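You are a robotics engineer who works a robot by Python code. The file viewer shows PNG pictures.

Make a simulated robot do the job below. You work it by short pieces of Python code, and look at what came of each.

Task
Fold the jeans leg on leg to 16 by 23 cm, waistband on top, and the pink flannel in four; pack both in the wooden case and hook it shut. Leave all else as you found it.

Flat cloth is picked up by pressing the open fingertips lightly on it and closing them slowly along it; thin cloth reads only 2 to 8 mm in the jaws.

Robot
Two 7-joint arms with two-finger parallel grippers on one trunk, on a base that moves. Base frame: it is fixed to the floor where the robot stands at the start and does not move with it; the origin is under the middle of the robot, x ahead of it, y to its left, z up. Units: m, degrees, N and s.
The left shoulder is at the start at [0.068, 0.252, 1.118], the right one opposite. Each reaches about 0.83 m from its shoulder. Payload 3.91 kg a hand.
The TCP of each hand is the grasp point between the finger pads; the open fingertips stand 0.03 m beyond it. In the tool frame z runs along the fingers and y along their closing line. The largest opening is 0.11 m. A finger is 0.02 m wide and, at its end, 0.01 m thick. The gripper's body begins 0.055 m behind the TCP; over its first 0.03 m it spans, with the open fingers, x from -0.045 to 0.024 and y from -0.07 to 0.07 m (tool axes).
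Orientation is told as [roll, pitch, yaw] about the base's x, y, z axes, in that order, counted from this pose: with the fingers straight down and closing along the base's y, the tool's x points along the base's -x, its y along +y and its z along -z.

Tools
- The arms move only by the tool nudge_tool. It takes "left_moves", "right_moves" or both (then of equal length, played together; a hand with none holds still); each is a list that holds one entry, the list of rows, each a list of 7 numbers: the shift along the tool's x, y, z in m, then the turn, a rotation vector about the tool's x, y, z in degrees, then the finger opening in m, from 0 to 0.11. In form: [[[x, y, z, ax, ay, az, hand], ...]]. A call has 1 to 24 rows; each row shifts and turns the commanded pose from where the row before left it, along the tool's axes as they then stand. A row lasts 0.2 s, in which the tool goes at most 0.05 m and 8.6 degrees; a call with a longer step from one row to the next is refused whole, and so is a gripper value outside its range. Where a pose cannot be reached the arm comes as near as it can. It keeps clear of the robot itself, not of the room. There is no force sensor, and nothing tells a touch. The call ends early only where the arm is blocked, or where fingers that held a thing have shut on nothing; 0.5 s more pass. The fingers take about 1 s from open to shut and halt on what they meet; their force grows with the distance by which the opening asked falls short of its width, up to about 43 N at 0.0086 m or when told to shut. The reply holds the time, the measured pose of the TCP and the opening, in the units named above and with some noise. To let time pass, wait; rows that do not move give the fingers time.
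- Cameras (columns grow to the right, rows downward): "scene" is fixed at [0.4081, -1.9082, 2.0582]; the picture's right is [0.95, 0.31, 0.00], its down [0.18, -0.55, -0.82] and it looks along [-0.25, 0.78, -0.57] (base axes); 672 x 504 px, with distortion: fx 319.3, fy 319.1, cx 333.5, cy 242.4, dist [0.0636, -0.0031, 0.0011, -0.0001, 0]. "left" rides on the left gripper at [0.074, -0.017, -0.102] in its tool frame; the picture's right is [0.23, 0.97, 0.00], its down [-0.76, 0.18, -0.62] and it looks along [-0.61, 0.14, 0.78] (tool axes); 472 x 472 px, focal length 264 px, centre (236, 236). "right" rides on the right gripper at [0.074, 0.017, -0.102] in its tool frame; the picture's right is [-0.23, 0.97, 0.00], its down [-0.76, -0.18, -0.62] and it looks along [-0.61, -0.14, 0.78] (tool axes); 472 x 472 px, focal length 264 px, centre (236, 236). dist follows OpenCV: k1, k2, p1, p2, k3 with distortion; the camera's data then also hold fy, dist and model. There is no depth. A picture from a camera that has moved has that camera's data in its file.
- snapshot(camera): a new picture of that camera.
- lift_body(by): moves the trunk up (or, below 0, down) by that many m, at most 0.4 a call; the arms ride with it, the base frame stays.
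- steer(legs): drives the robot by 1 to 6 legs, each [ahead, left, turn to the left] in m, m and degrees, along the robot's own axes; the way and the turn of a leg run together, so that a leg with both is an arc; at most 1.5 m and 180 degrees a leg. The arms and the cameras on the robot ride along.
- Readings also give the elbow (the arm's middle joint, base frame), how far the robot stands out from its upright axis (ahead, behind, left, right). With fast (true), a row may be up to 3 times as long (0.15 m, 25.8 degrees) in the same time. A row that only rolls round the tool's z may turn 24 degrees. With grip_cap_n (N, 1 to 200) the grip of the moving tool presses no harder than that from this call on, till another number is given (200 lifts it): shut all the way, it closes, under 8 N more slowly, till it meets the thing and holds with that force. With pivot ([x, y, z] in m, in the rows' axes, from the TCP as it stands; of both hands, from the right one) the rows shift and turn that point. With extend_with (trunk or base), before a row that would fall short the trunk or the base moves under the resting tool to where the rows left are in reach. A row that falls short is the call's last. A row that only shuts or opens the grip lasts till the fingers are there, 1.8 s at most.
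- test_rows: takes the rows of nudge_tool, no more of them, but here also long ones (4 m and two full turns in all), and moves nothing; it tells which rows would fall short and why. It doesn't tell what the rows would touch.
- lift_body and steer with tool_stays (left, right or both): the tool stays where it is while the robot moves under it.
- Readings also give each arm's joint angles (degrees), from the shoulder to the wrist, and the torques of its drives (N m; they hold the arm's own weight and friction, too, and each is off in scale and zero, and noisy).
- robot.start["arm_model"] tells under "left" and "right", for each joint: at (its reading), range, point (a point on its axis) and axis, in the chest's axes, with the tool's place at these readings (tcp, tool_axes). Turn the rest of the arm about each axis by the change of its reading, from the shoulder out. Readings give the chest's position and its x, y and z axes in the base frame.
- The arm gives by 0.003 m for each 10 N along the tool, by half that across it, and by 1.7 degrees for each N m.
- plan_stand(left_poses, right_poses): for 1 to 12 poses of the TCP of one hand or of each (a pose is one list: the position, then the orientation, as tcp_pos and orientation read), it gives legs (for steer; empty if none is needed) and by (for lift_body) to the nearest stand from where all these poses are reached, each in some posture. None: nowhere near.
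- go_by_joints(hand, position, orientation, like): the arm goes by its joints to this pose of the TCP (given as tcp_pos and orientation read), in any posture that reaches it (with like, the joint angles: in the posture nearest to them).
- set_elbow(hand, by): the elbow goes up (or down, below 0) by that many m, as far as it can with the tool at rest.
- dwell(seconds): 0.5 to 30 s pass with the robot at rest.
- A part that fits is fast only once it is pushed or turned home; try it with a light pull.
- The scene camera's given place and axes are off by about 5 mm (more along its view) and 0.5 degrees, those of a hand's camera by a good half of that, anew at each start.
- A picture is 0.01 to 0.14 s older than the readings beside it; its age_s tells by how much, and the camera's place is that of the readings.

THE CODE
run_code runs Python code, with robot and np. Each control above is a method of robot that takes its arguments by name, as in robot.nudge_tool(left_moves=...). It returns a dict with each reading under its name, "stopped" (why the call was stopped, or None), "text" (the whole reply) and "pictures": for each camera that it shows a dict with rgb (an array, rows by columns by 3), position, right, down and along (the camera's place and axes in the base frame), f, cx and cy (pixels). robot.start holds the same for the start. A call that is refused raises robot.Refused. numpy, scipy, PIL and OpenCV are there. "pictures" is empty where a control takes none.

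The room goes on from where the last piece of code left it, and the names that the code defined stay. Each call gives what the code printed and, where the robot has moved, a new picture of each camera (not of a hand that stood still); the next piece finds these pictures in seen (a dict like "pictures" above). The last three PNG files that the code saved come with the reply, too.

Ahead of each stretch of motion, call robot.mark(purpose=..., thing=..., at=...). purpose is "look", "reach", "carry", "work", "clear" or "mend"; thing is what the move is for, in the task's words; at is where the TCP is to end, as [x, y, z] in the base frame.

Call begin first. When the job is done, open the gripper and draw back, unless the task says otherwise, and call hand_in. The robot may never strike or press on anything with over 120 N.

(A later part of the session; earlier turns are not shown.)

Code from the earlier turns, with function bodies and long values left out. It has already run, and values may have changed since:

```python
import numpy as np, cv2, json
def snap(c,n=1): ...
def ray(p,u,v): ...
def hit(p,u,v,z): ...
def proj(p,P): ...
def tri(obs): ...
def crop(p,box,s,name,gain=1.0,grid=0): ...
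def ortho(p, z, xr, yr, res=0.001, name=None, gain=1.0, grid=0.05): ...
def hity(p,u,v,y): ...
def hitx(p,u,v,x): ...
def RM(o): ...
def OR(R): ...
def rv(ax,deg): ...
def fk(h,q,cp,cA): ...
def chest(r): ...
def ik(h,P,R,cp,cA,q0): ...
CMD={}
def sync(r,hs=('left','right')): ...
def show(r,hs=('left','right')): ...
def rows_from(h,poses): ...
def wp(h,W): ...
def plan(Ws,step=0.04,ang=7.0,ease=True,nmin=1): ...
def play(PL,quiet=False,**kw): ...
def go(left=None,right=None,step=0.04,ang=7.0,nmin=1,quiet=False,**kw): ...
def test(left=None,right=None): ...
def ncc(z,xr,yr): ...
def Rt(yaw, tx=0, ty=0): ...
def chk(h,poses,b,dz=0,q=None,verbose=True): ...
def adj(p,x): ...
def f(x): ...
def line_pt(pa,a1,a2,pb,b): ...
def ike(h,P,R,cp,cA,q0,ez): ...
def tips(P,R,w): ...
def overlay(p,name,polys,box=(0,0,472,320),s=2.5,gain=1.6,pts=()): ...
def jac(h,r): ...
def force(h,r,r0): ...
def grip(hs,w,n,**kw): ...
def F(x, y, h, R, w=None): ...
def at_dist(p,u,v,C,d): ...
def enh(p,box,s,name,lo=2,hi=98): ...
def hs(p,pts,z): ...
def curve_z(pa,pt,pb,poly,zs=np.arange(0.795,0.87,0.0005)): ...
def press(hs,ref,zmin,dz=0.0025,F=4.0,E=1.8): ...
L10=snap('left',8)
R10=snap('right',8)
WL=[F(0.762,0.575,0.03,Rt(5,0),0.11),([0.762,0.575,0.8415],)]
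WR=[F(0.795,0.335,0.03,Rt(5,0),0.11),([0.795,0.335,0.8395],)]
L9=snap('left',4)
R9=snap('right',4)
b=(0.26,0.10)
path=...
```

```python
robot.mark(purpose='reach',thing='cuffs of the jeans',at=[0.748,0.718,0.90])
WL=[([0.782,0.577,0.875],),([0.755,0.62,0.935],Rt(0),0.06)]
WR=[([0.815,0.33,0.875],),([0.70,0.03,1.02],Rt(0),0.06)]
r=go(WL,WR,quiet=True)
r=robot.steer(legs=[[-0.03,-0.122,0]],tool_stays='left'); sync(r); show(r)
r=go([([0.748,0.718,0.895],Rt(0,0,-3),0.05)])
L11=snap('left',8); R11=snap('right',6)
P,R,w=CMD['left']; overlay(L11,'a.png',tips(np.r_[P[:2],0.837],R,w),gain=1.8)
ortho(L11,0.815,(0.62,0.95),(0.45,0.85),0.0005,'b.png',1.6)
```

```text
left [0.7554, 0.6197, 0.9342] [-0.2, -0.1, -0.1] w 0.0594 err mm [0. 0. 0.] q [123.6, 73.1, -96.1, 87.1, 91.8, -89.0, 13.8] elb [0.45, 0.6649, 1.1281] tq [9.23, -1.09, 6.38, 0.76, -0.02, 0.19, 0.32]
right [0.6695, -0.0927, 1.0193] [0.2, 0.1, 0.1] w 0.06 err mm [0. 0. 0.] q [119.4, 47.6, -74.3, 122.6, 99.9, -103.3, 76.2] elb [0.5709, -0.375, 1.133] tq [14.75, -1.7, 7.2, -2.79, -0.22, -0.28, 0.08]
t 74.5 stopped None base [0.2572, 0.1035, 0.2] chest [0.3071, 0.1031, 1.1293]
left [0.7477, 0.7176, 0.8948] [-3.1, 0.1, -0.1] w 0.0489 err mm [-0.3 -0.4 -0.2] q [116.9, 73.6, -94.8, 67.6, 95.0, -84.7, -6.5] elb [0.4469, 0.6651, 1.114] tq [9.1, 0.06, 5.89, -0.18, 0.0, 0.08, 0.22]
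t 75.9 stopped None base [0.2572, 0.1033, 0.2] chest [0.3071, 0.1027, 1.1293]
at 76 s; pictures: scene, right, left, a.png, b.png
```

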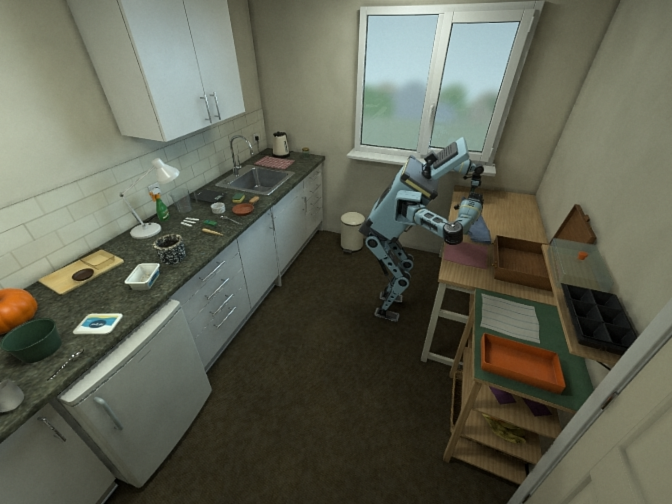

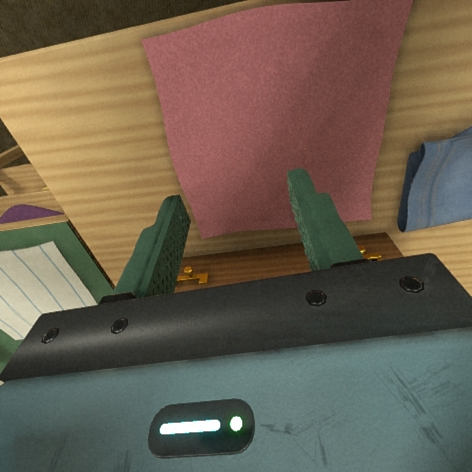

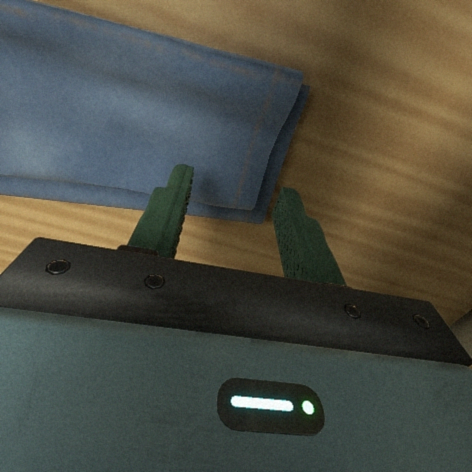

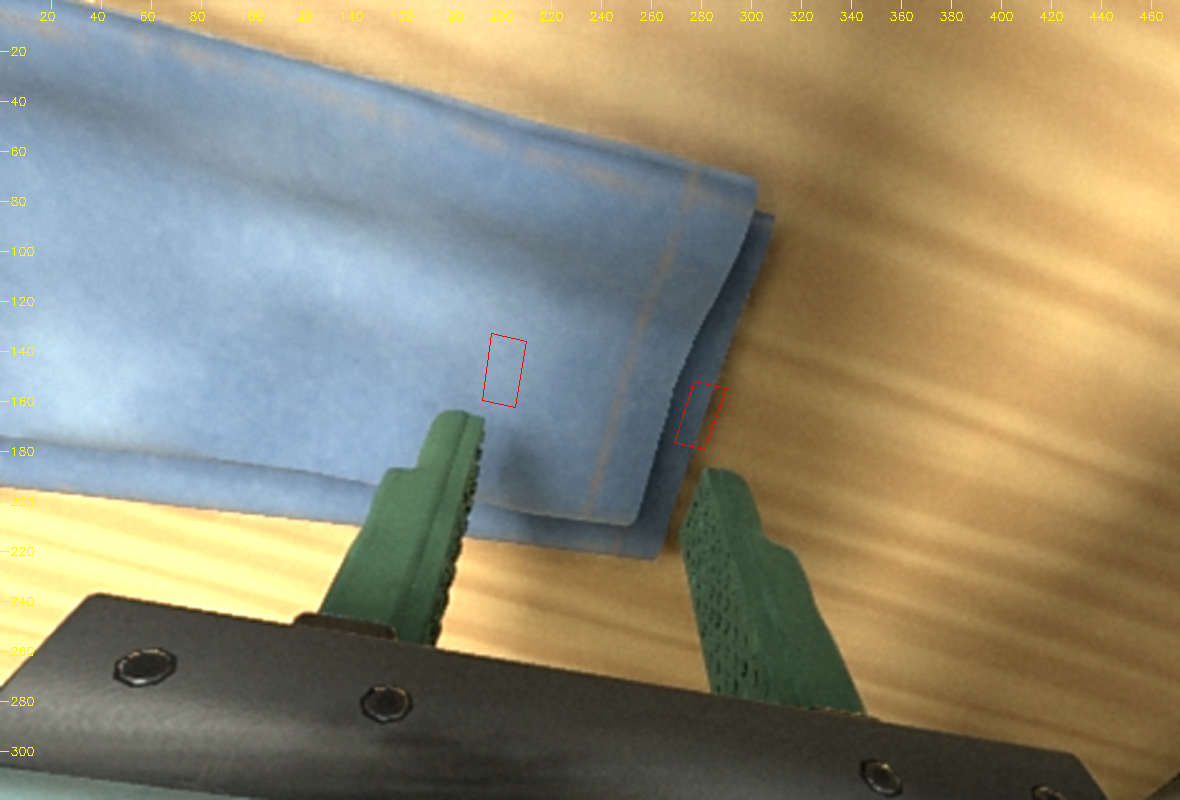

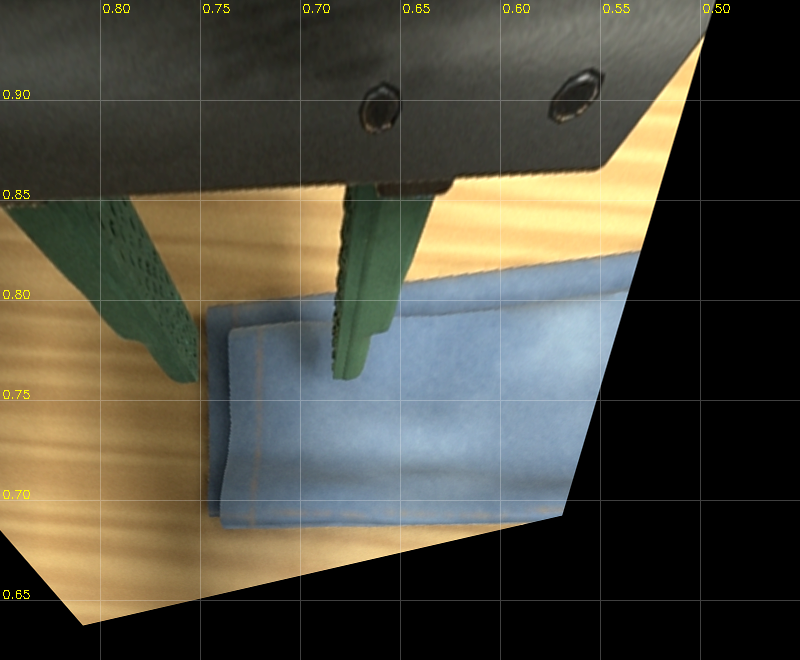

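```python
r=go([([0.744,0.717,0.848],)],step=0.02,quiet=True); ra=r
r=go([([0.744,0.717,0.838],)],step=0.005,quiet=True); print(r['left_tcp_pos'],force('left',r,ra).round(1))
r=press(('left',),ra,0.828,0.003,4.5,3.0) if False else go([([0.744,0.717,0.8345],)],quiet=True)
print(r['left_tcp_pos'],force('left',r,ra).round(1))
L9=snap('left',4); crop(L9,(100,60,380,280),4,'a.png',2.0)
```

```text
[0.7442, 0.7164, 0.8392] [-2.3 -0.7  3.7]
[0.744, 0.7164, 0.8383] [-1.5  0.4  7.2]
at 78 s; pictures: scene, left, a.png
```

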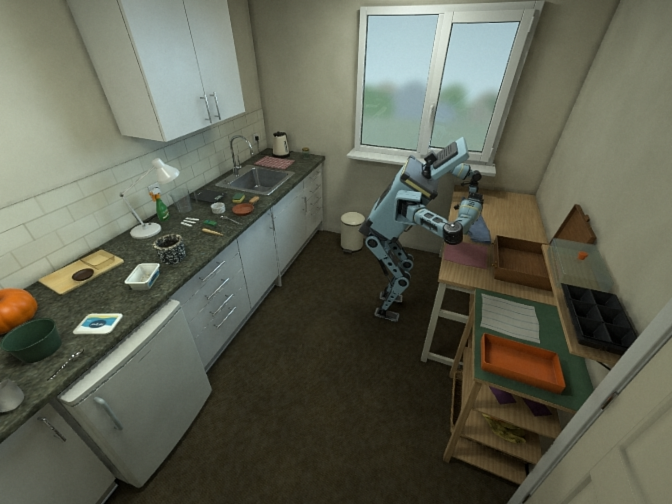

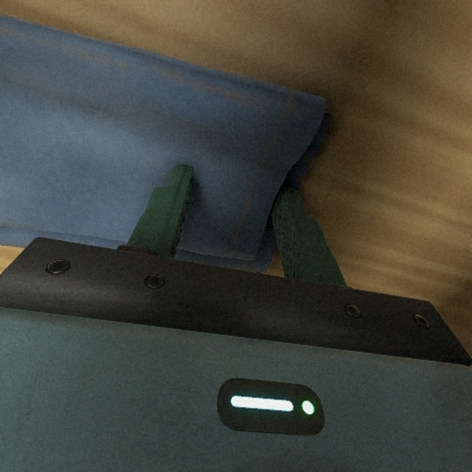

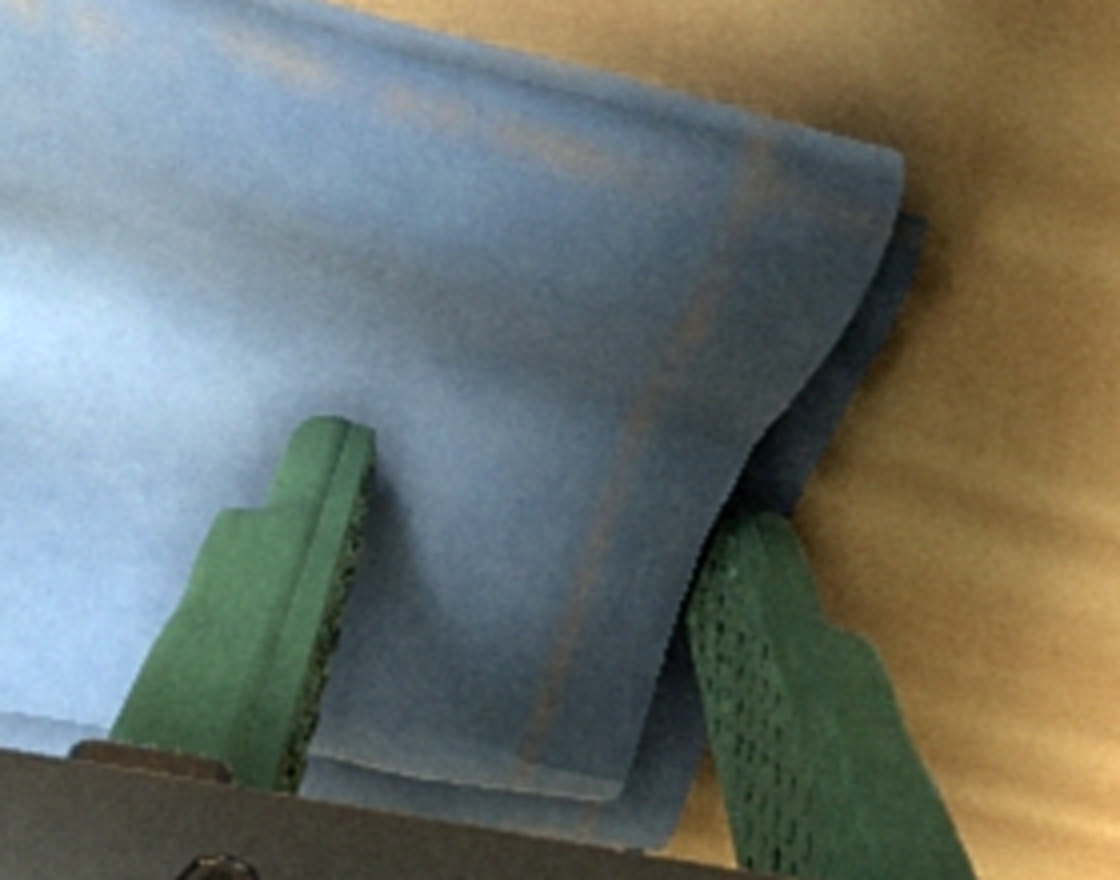

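```python
robot.mark(purpose='work',thing='pinch both cuffs of the jeans',at=[0.744,0.697,0.838])
r=go([([0.744,0.697,0.8345],Rt(0,0,-3),0.006)],nmin=9,quiet=True)
r=grip(('left',),0.0,1)
L9=snap('left',6); crop(L9,(100,60,380,280),4,'a.png',2.0)
```

```text
left [0.7438, 0.6977, 0.8384] [-2.6, -0.2, 0.1] w 0.0084 err mm [-0.2  0.7  3.9] q [111.7, 73.3, -98.3, 71.3, 95.7, -75.6, -2.9] elb [0.4469, 0.665, 1.1022] tq [6.14, -0.2, 3.84, 1.36, 0.55, 0.4, 0.27]
t 85.7 stopped None base [0.2572, 0.1033, 0.2] chest [0.3063, 0.1022, 1.1299]
at 86 s; pictures: scene, left, a.png
```

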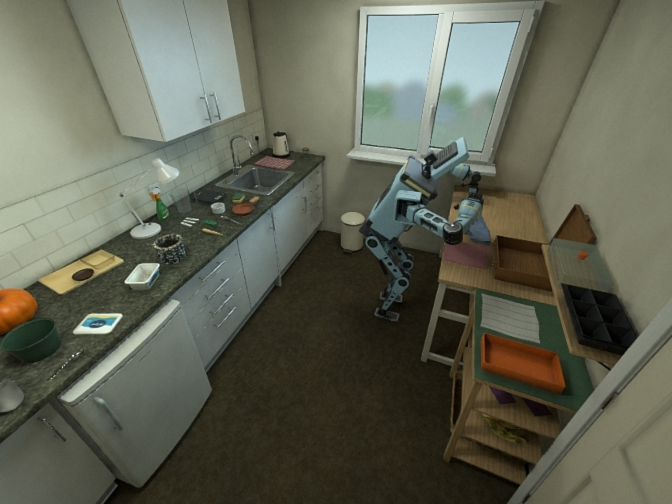

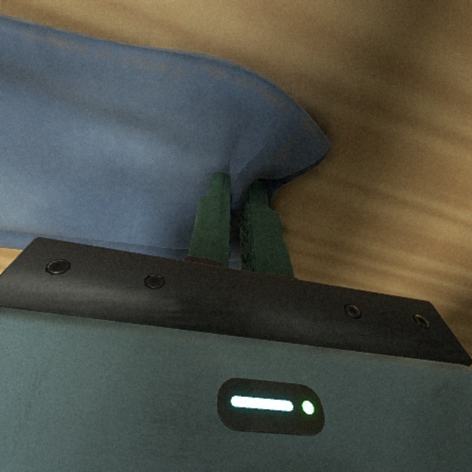

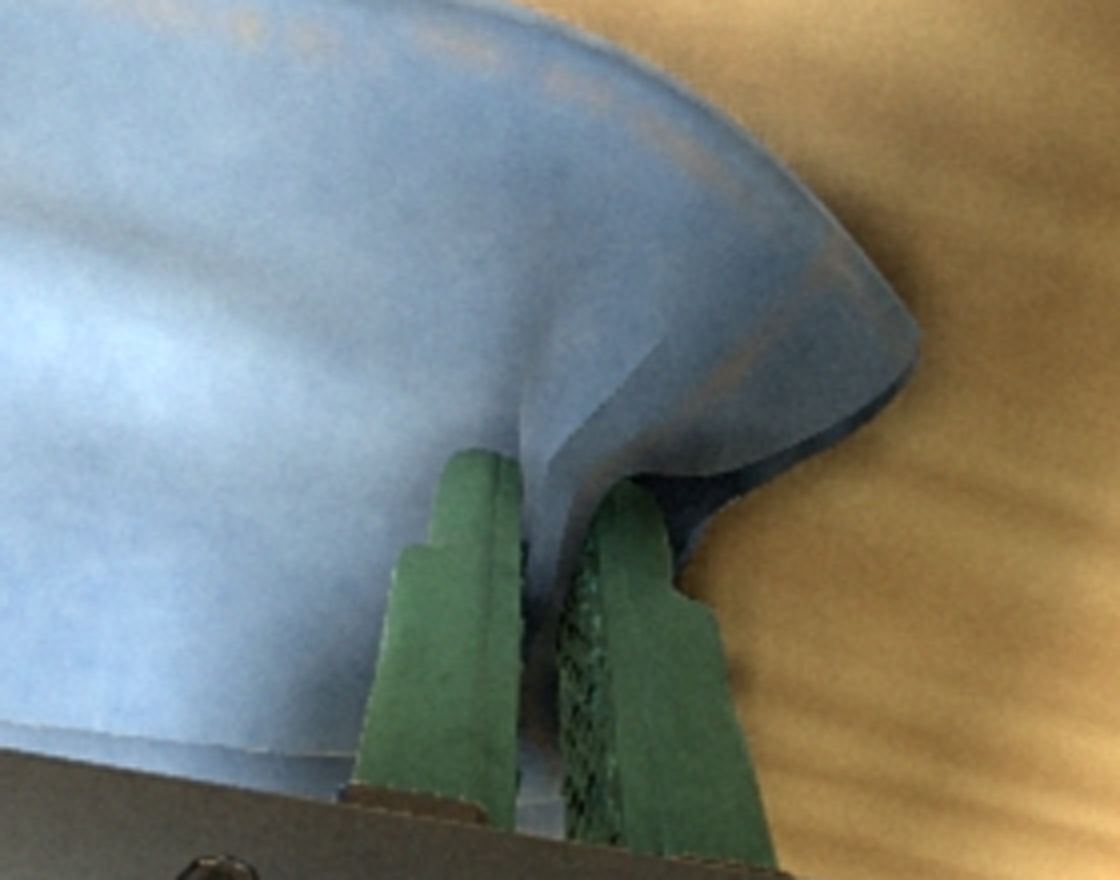

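```python
robot.mark(purpose='work',thing='fold the legs of the jeans up by a third',at=[0.755,0.41,0.855])
r=go([F(0.744,0.688,0.035,Rt(0,0,1)),F(0.745,0.66,0.075,Rt(0,0,8)),F(0.747,0.615,0.108,Rt(0,0,16)),F(0.749,0.56,0.122,Rt(0,0,24))],step=0.025)
L9=snap('left',6); crop(L9,(0,0,472,280),2.5,'a.png',1.8)
S=snap('scene',8); crop(S,(440,170,520,260),11,'c.png',1.5)
```

```text
left [0.7484, 0.5484, 0.9517] [23.8, -0.2, 0.1] w 0.0072 err mm [-0.6  0.6  0.3] q [125.0, 64.9, -97.5, 104.7, 73.6, -102.9, 37.8] elb [0.4921, 0.643, 1.1351] tq [9.69, -1.16, 6.6, 0.08, -0.24, -0.17, 0.24]
t 88.2 stopped None base [0.2572, 0.1033, 0.2] chest [0.3071, 0.1027, 1.1286]
at 88 s; pictures: scene, left, a.png, c.png
```

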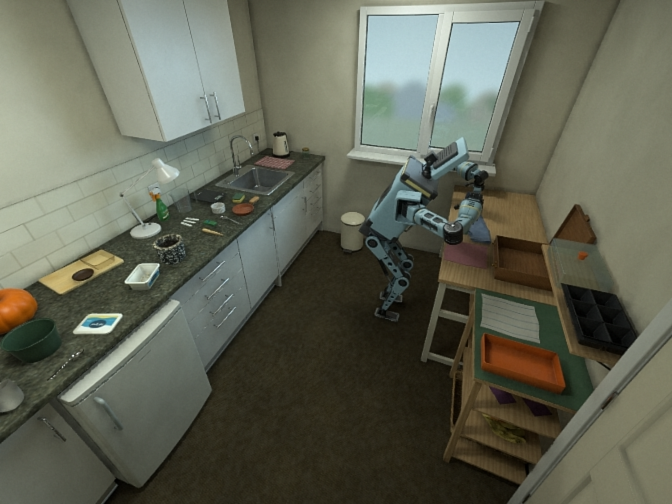

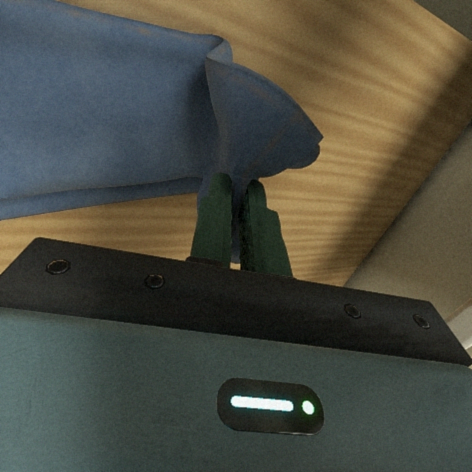

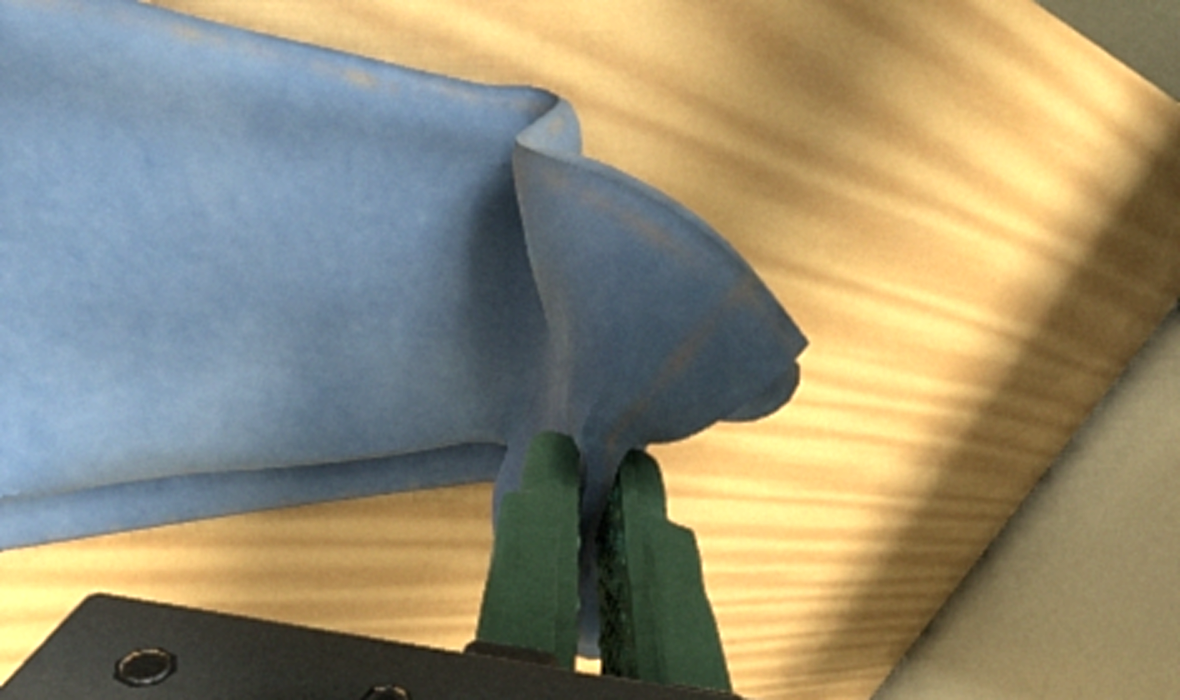

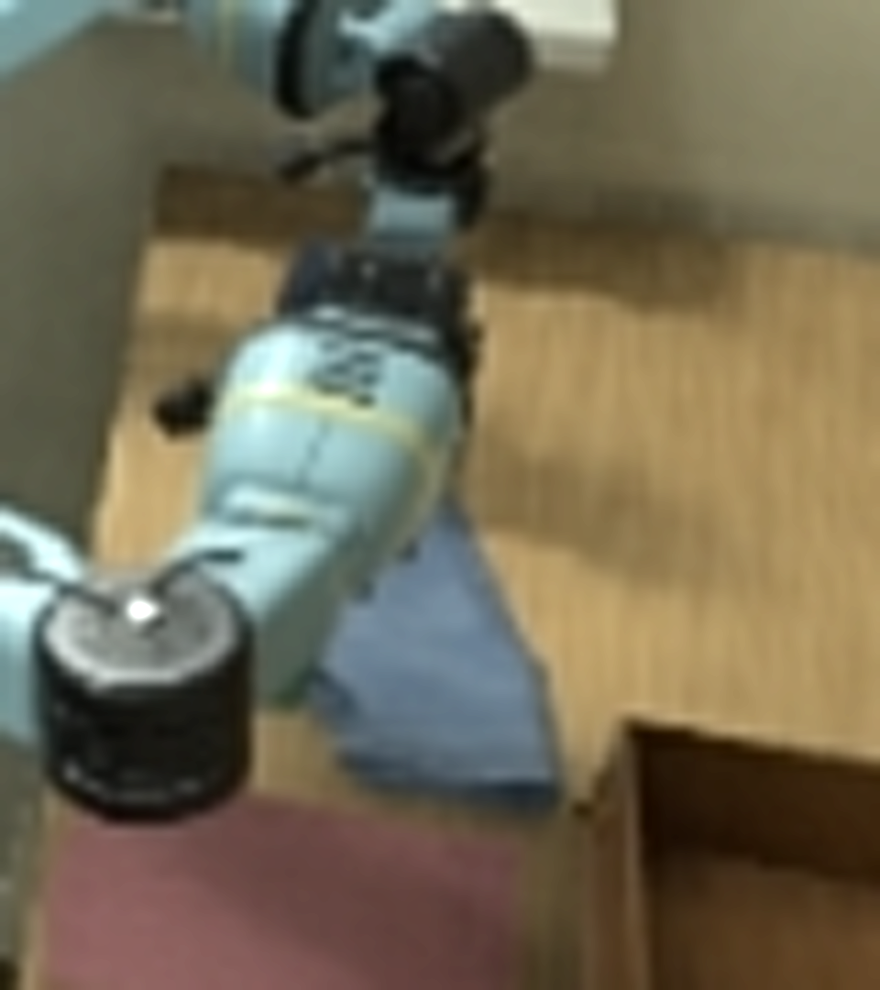

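```python
r=go([F(0.751,0.505,0.108,Rt(0,0,31)),F(0.753,0.455,0.075,Rt(0,0,37)),F(0.755,0.425,0.04,Rt(0,0,41))],step=0.022)
L12=snap('left',8); crop(L12,(0,0,472,280),2.5,'a.png',1.8,20)
ortho(L12,0.82,(0.62,0.95),(0.3,0.7),0.0005,'b.png',1.6)
```

```text
left [0.7548, 0.4055, 0.8651] [41.0, 0.3, 0.1] w 0.0069 err mm [-0.2  0.2  0.5] q [123.2, 35.1, -116.4, 101.6, 73.4, -104.1, 67.0] elb [0.6122, 0.524, 1.1332] tq [12.53, -0.36, 5.84, 0.26, -0.26, -0.53, 0.23]
t 90.6 stopped None base [0.2572, 0.1033, 0.2] chest [0.3072, 0.1029, 1.1301]
at 91 s; pictures: scene, left, a.png, b.png
```

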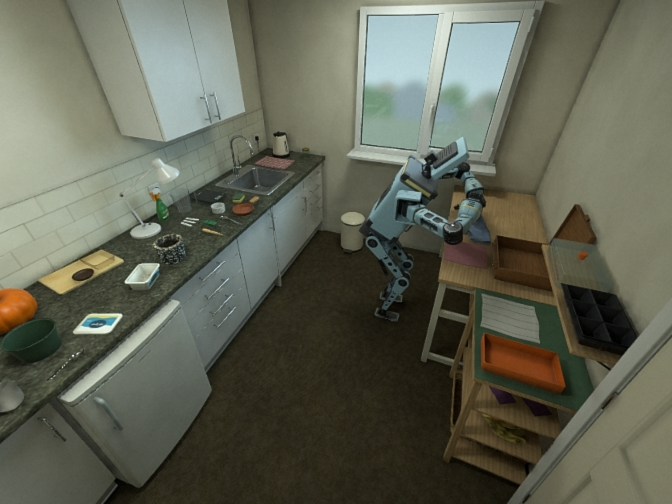

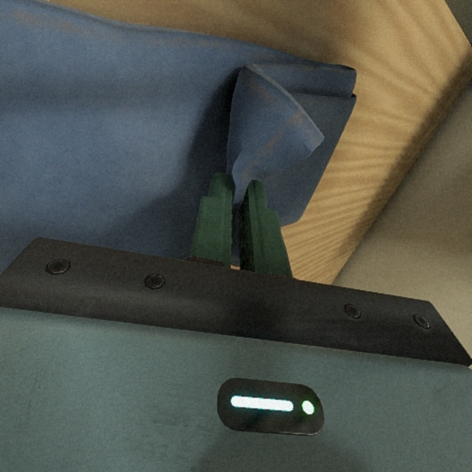

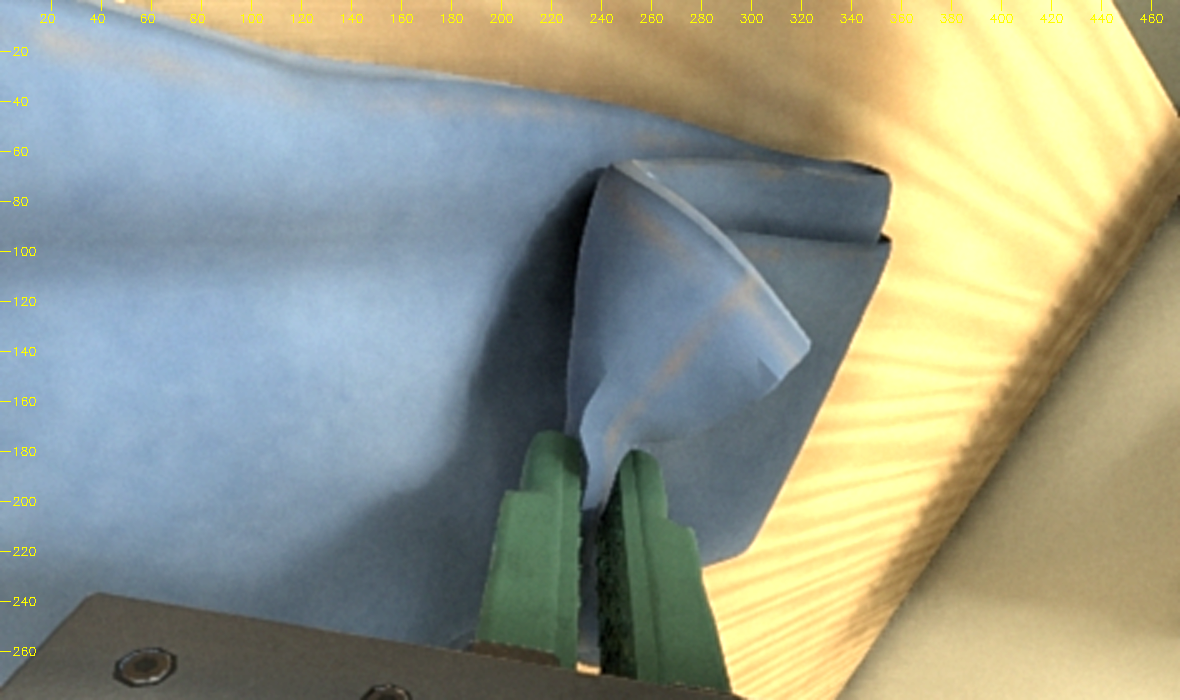

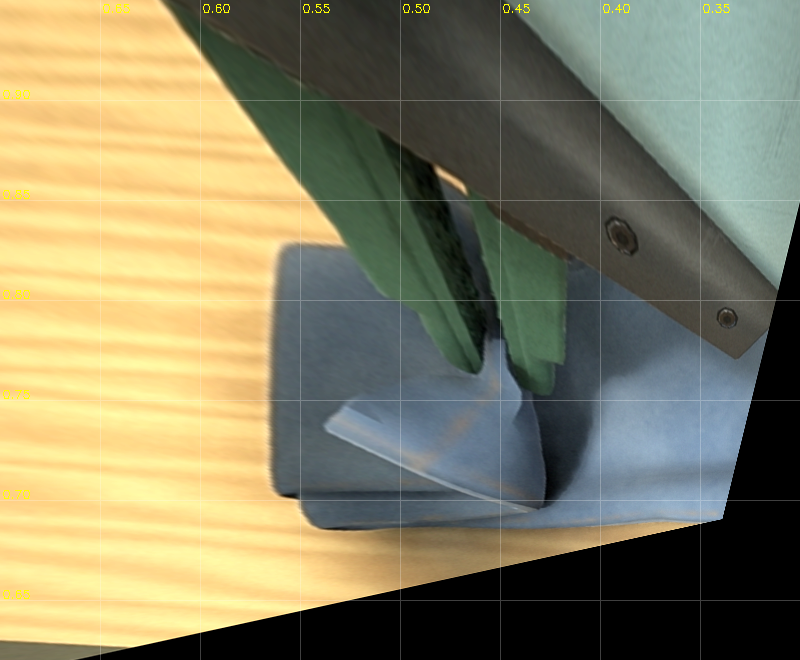

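```python
r=go([F(0.757,0.41,0.03,Rt(0,0,41))],step=0.01,quiet=True)
robot.mark(purpose='clear',thing='cuffs of the jeans',at=[0.757,0.37,0.90])
play(plan({'left':[F(0.757,0.405,0.04,Rt(0,0,40),0.035)]},nmin=3),quiet=True)
r=go([F(0.757,0.37,0.062,Rt(0,0,33),0.05),F(0.76,0.36,0.085,Rt(0,0,20),0.05)],step=0.02)
L12=snap('left',8); crop(L12,(0,0,472,280),2.5,'a.png',1.8,20)
ortho(L12,0.82,(0.62,0.95),(0.25,0.65),0.0005,'b.png',1.6)
```

```text
left [0.7603, 0.3497, 0.9158] [20.3, 0.1, -0.2] w 0.0501 err mm [ 0.3 -0.   0.6] q [126.0, 39.0, -104.6, 103.9, 84.7, -97.4, 63.8] elb [0.6, 0.542, 1.1499] tq [12.78, -0.26, 5.9, 0.02, -0.2, -0.31, 0.28]
t 94.6 stopped None base [0.2573, 0.1033, 0.2] chest [0.3072, 0.1024, 1.1293]
at 95 s; pictures: scene, left, a.png, b.png
```

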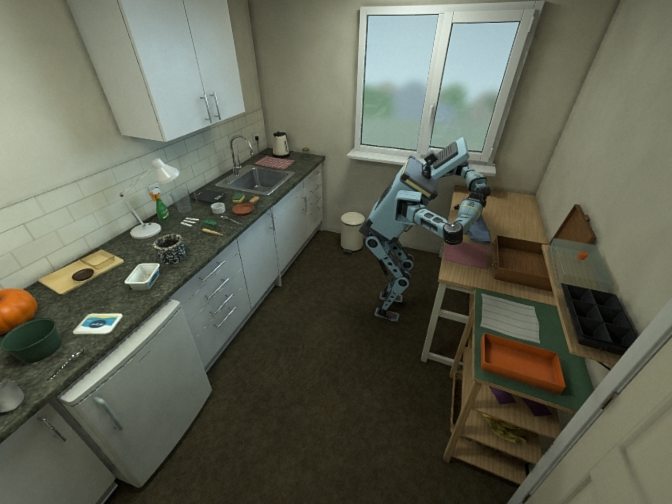

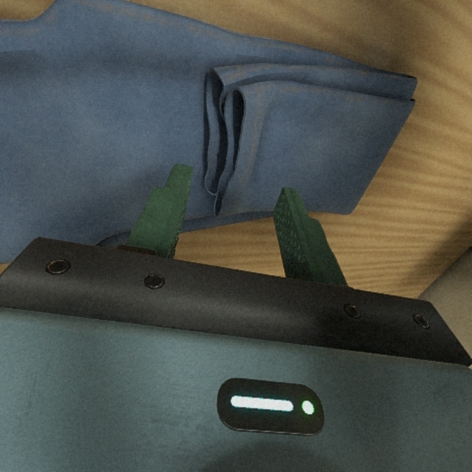

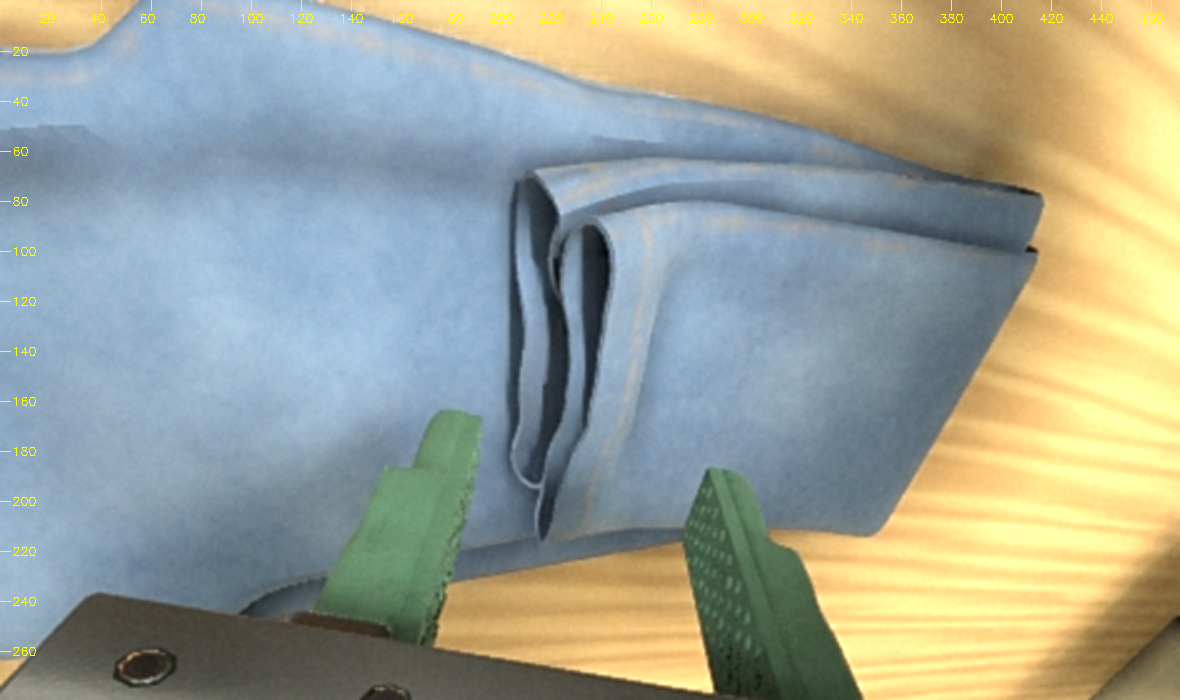

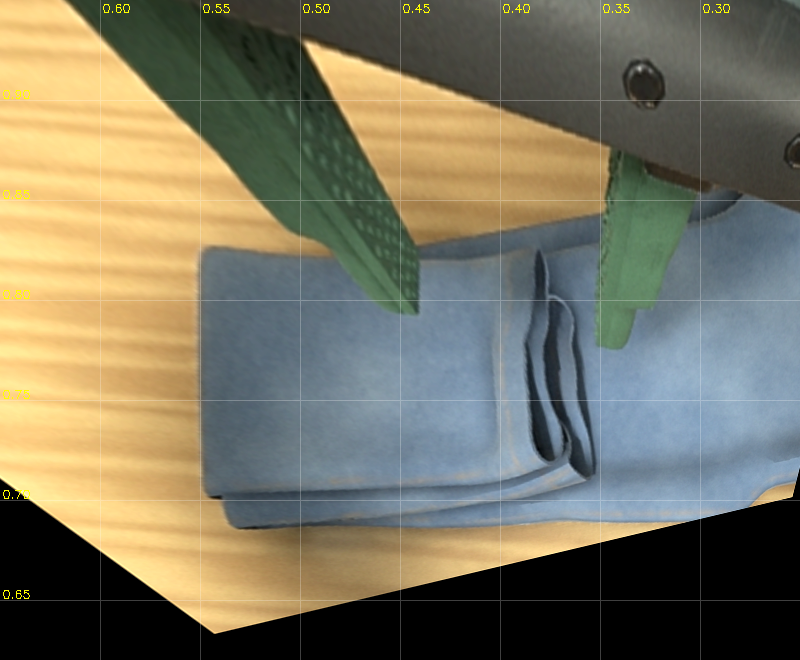

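```python
robot.mark(purpose='reach',thing='waistband of the jeans',at=[0.81,0.13,0.90])
r=go([([0.79,0.22,0.925],Rt(-2,0,8),0.05),([0.808,0.13,0.90],Rt(-2,0,3),0.05)])
L13=snap('left',8); R13=snap('right',8)
P,R,w=CMD['left']; overlay(L13,'a.png',tips(np.r_[P[:2],0.837],R,w),gain=1.8)
ortho(L13,0.815,(0.65,0.95),(0.0,0.35),0.0004,'b.png',1.6)
crop(R13,(360,90,472,260),6,'c.png',1.6,20)
```

```text
left [0.8087, 0.1297, 0.8998] [3.2, 0.2, -1.9] w 0.0501 err mm [ 0.7 -0.3 -0.2] q [119.2, 10.6, -96.5, 76.9, 91.1, -86.9, 64.2] elb [0.6569, 0.387, 1.1201] tq [14.32, 0.22, 6.39, 0.31, -0.09, 0.15, 0.33]
t 96.4 stopped None base [0.2572, 0.1033, 0.2] chest [0.3073, 0.1023, 1.1283]
at 96 s; pictures: scene, left, a.png, b.png, c.png
```

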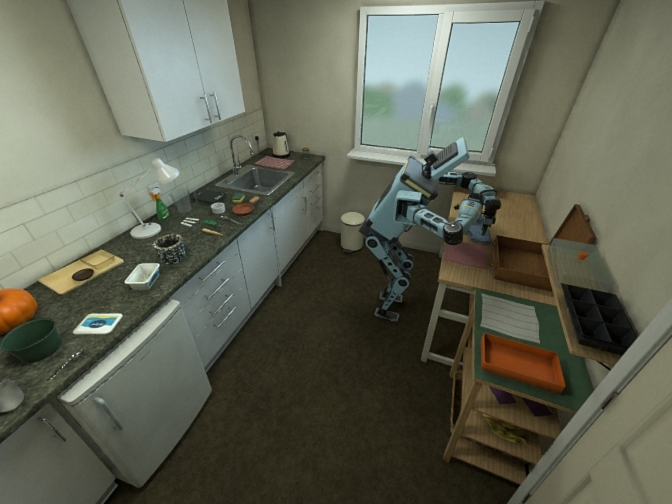

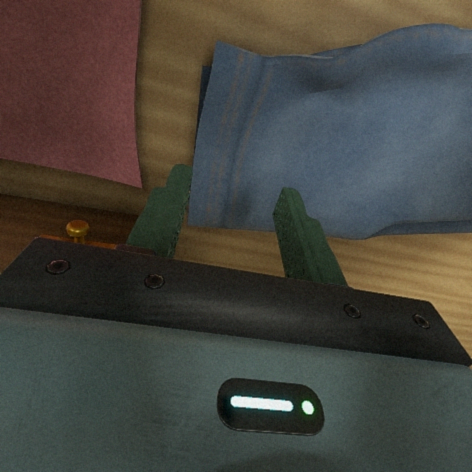

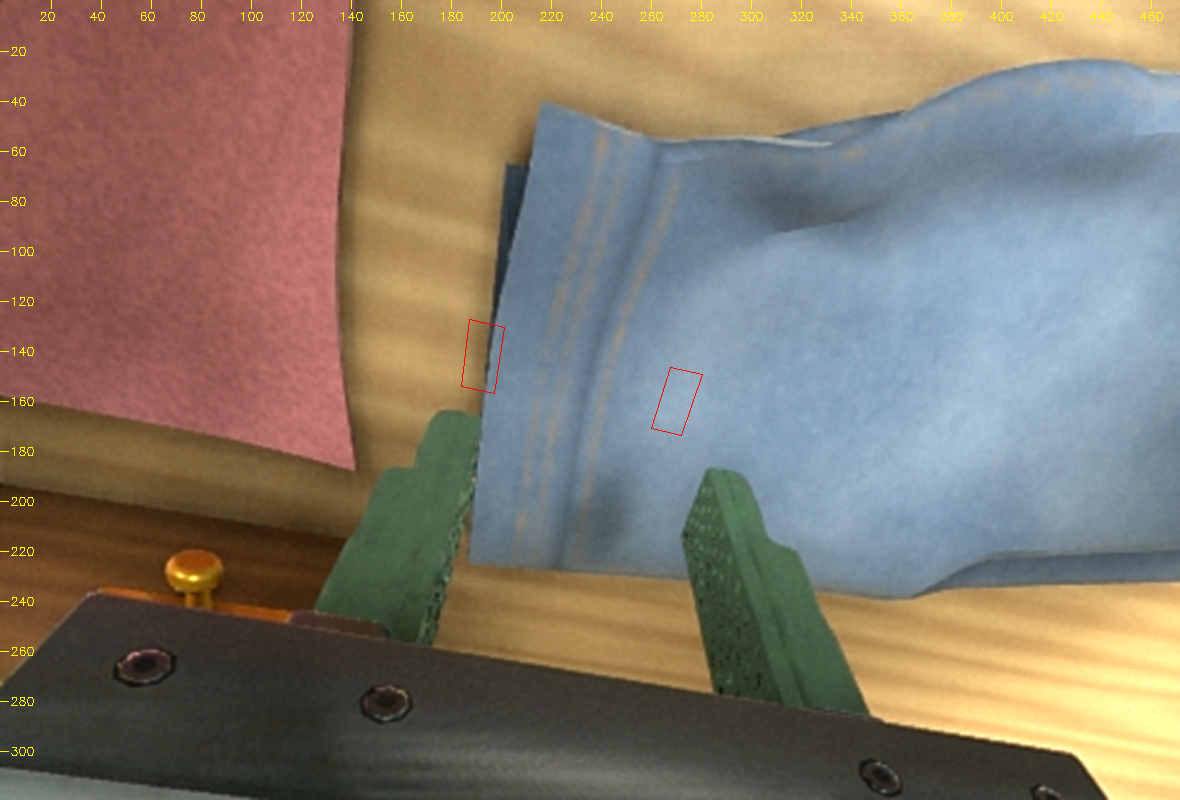

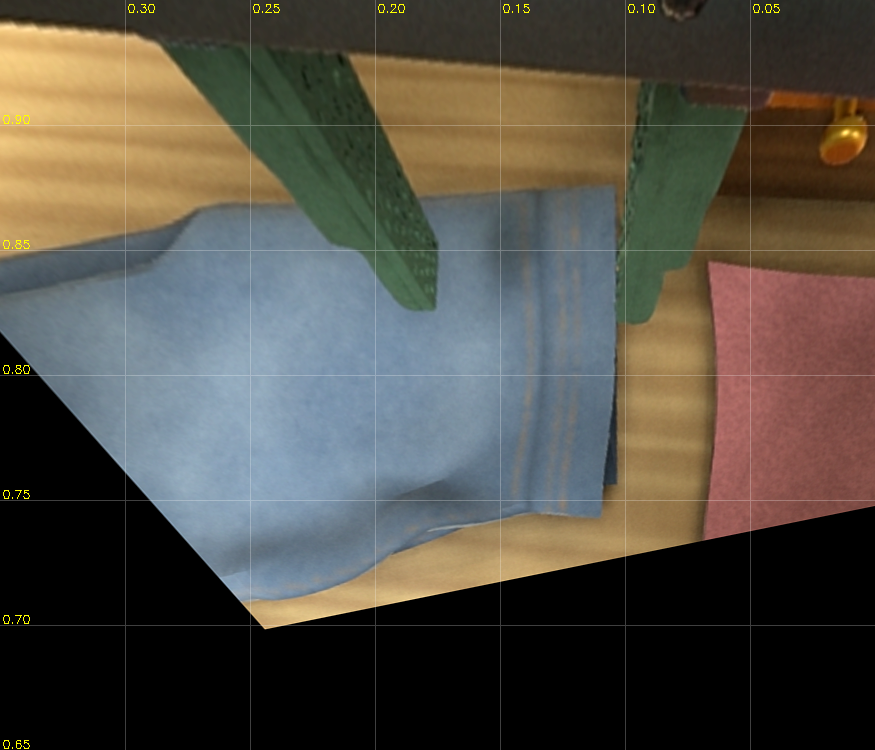

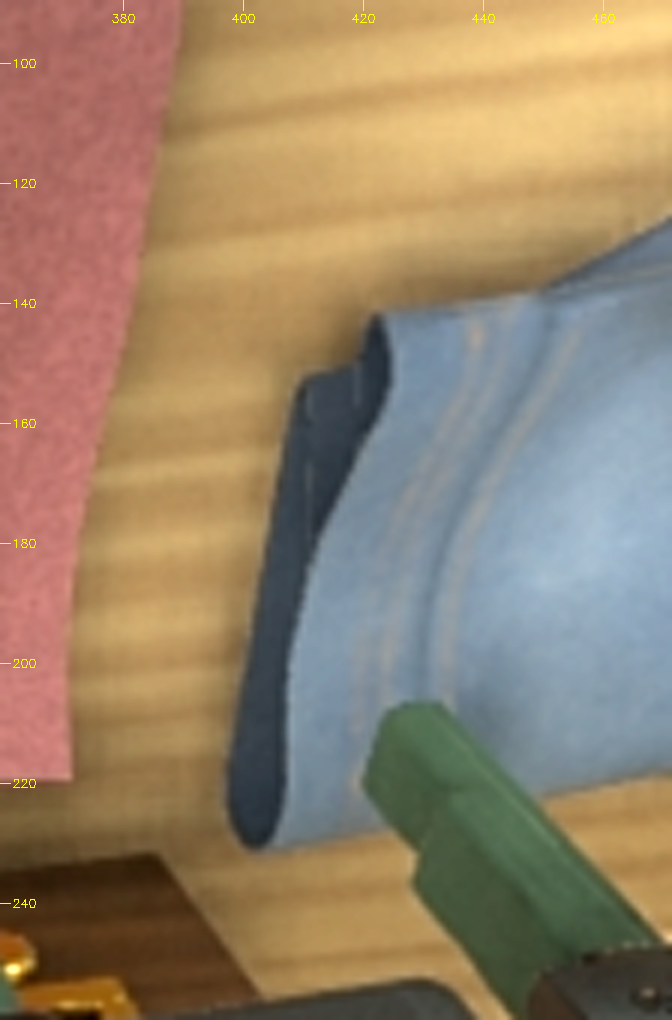

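```python
Rw=Rt(-2,0,1.5)
r=go([([0.809,0.1355,0.848],Rw)],step=0.02,quiet=True); ra=r
r=go([([0.809,0.1355,0.8345],)],step=0.005,quiet=True); print(r['left_tcp_pos'],force('left',r,ra).round(1))
L9=snap('left',4); crop(L9,(100,60,380,280),4,'a.png',2.0)
```

```text
[0.8092, 0.1355, 0.8394] [-2.1  1.7  9.1]
at 99 s; pictures: scene, left, a.png
```

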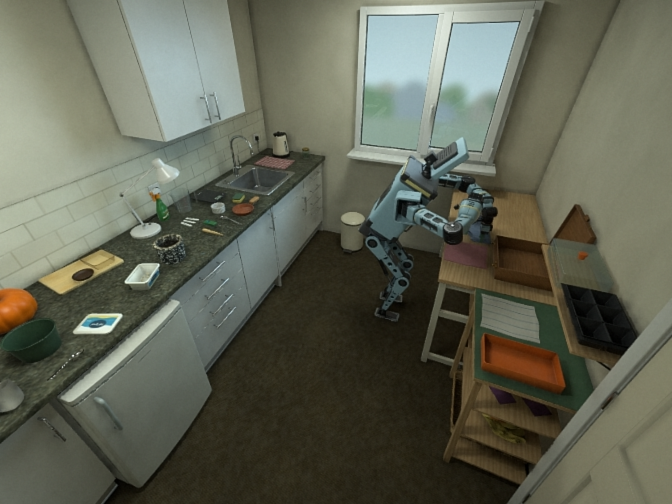

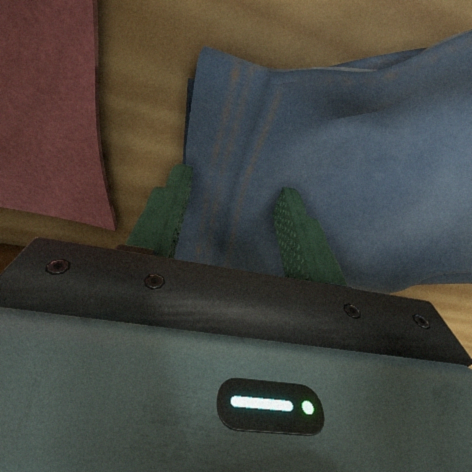

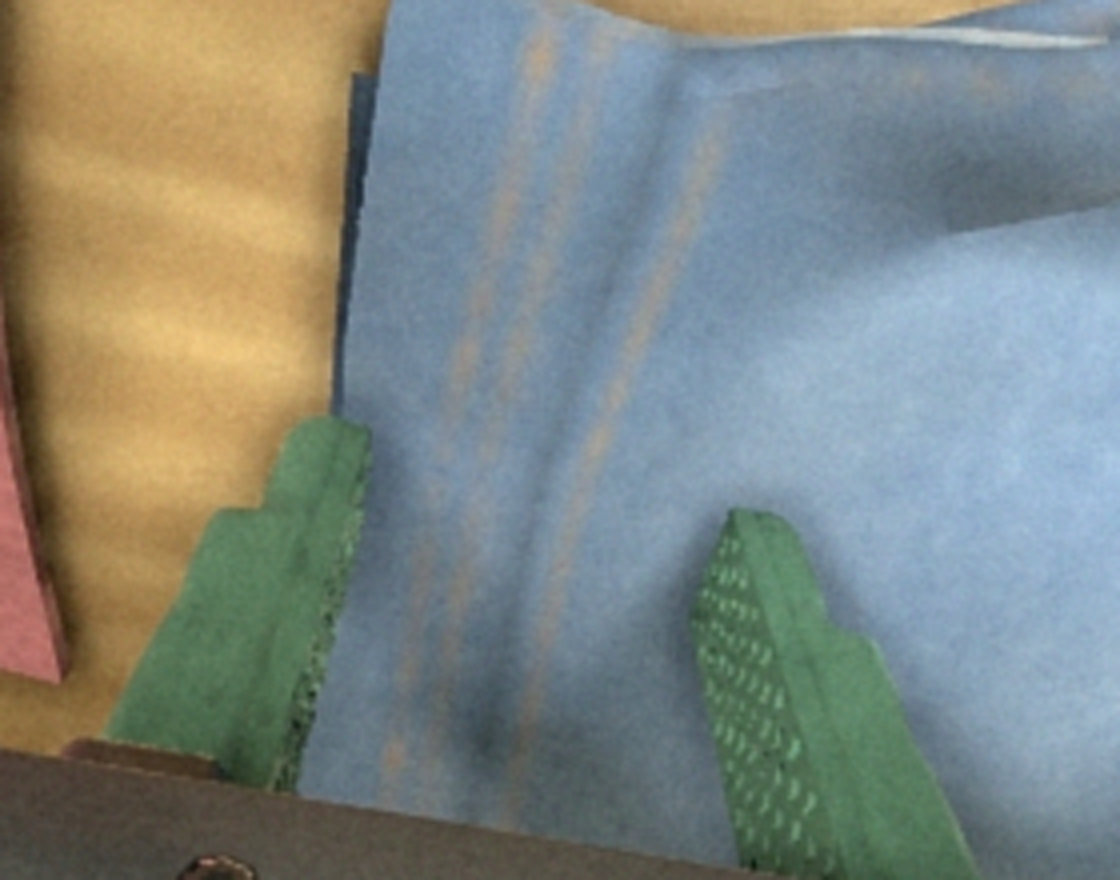

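```python
robot.mark(purpose='work',thing='pinch the waistband of the jeans',at=[0.809,0.156,0.839])
r=go([([0.8095,0.1555,0.835],Rw,0.008)],nmin=9,quiet=True)
r=grip(('left',),0.0,1)
L9=snap('left',6); crop(L9,(100,40,380,280),4,'a.png',2.0)
crop(snap('right',6),(360,90,472,260),6,'c.png',1.6,20)
```

```text
left [0.8102, 0.1536, 0.8401] [1.3, -0.1, -2.3] w 0.0081 err mm [ 0.7 -1.9  5.1] q [113.8, 14.4, -98.9, 78.3, 87.1, -80.4, 62.3] elb [0.6528, 0.4089, 1.0879] tq [10.96, 0.86, 2.81, -0.51, -0.35, -0.62, 0.22]
t 101.2 stopped None base [0.2572, 0.1033, 0.2] chest [0.3065, 0.1023, 1.1284]
at 101 s; pictures: scene, left, a.png, c.png
```

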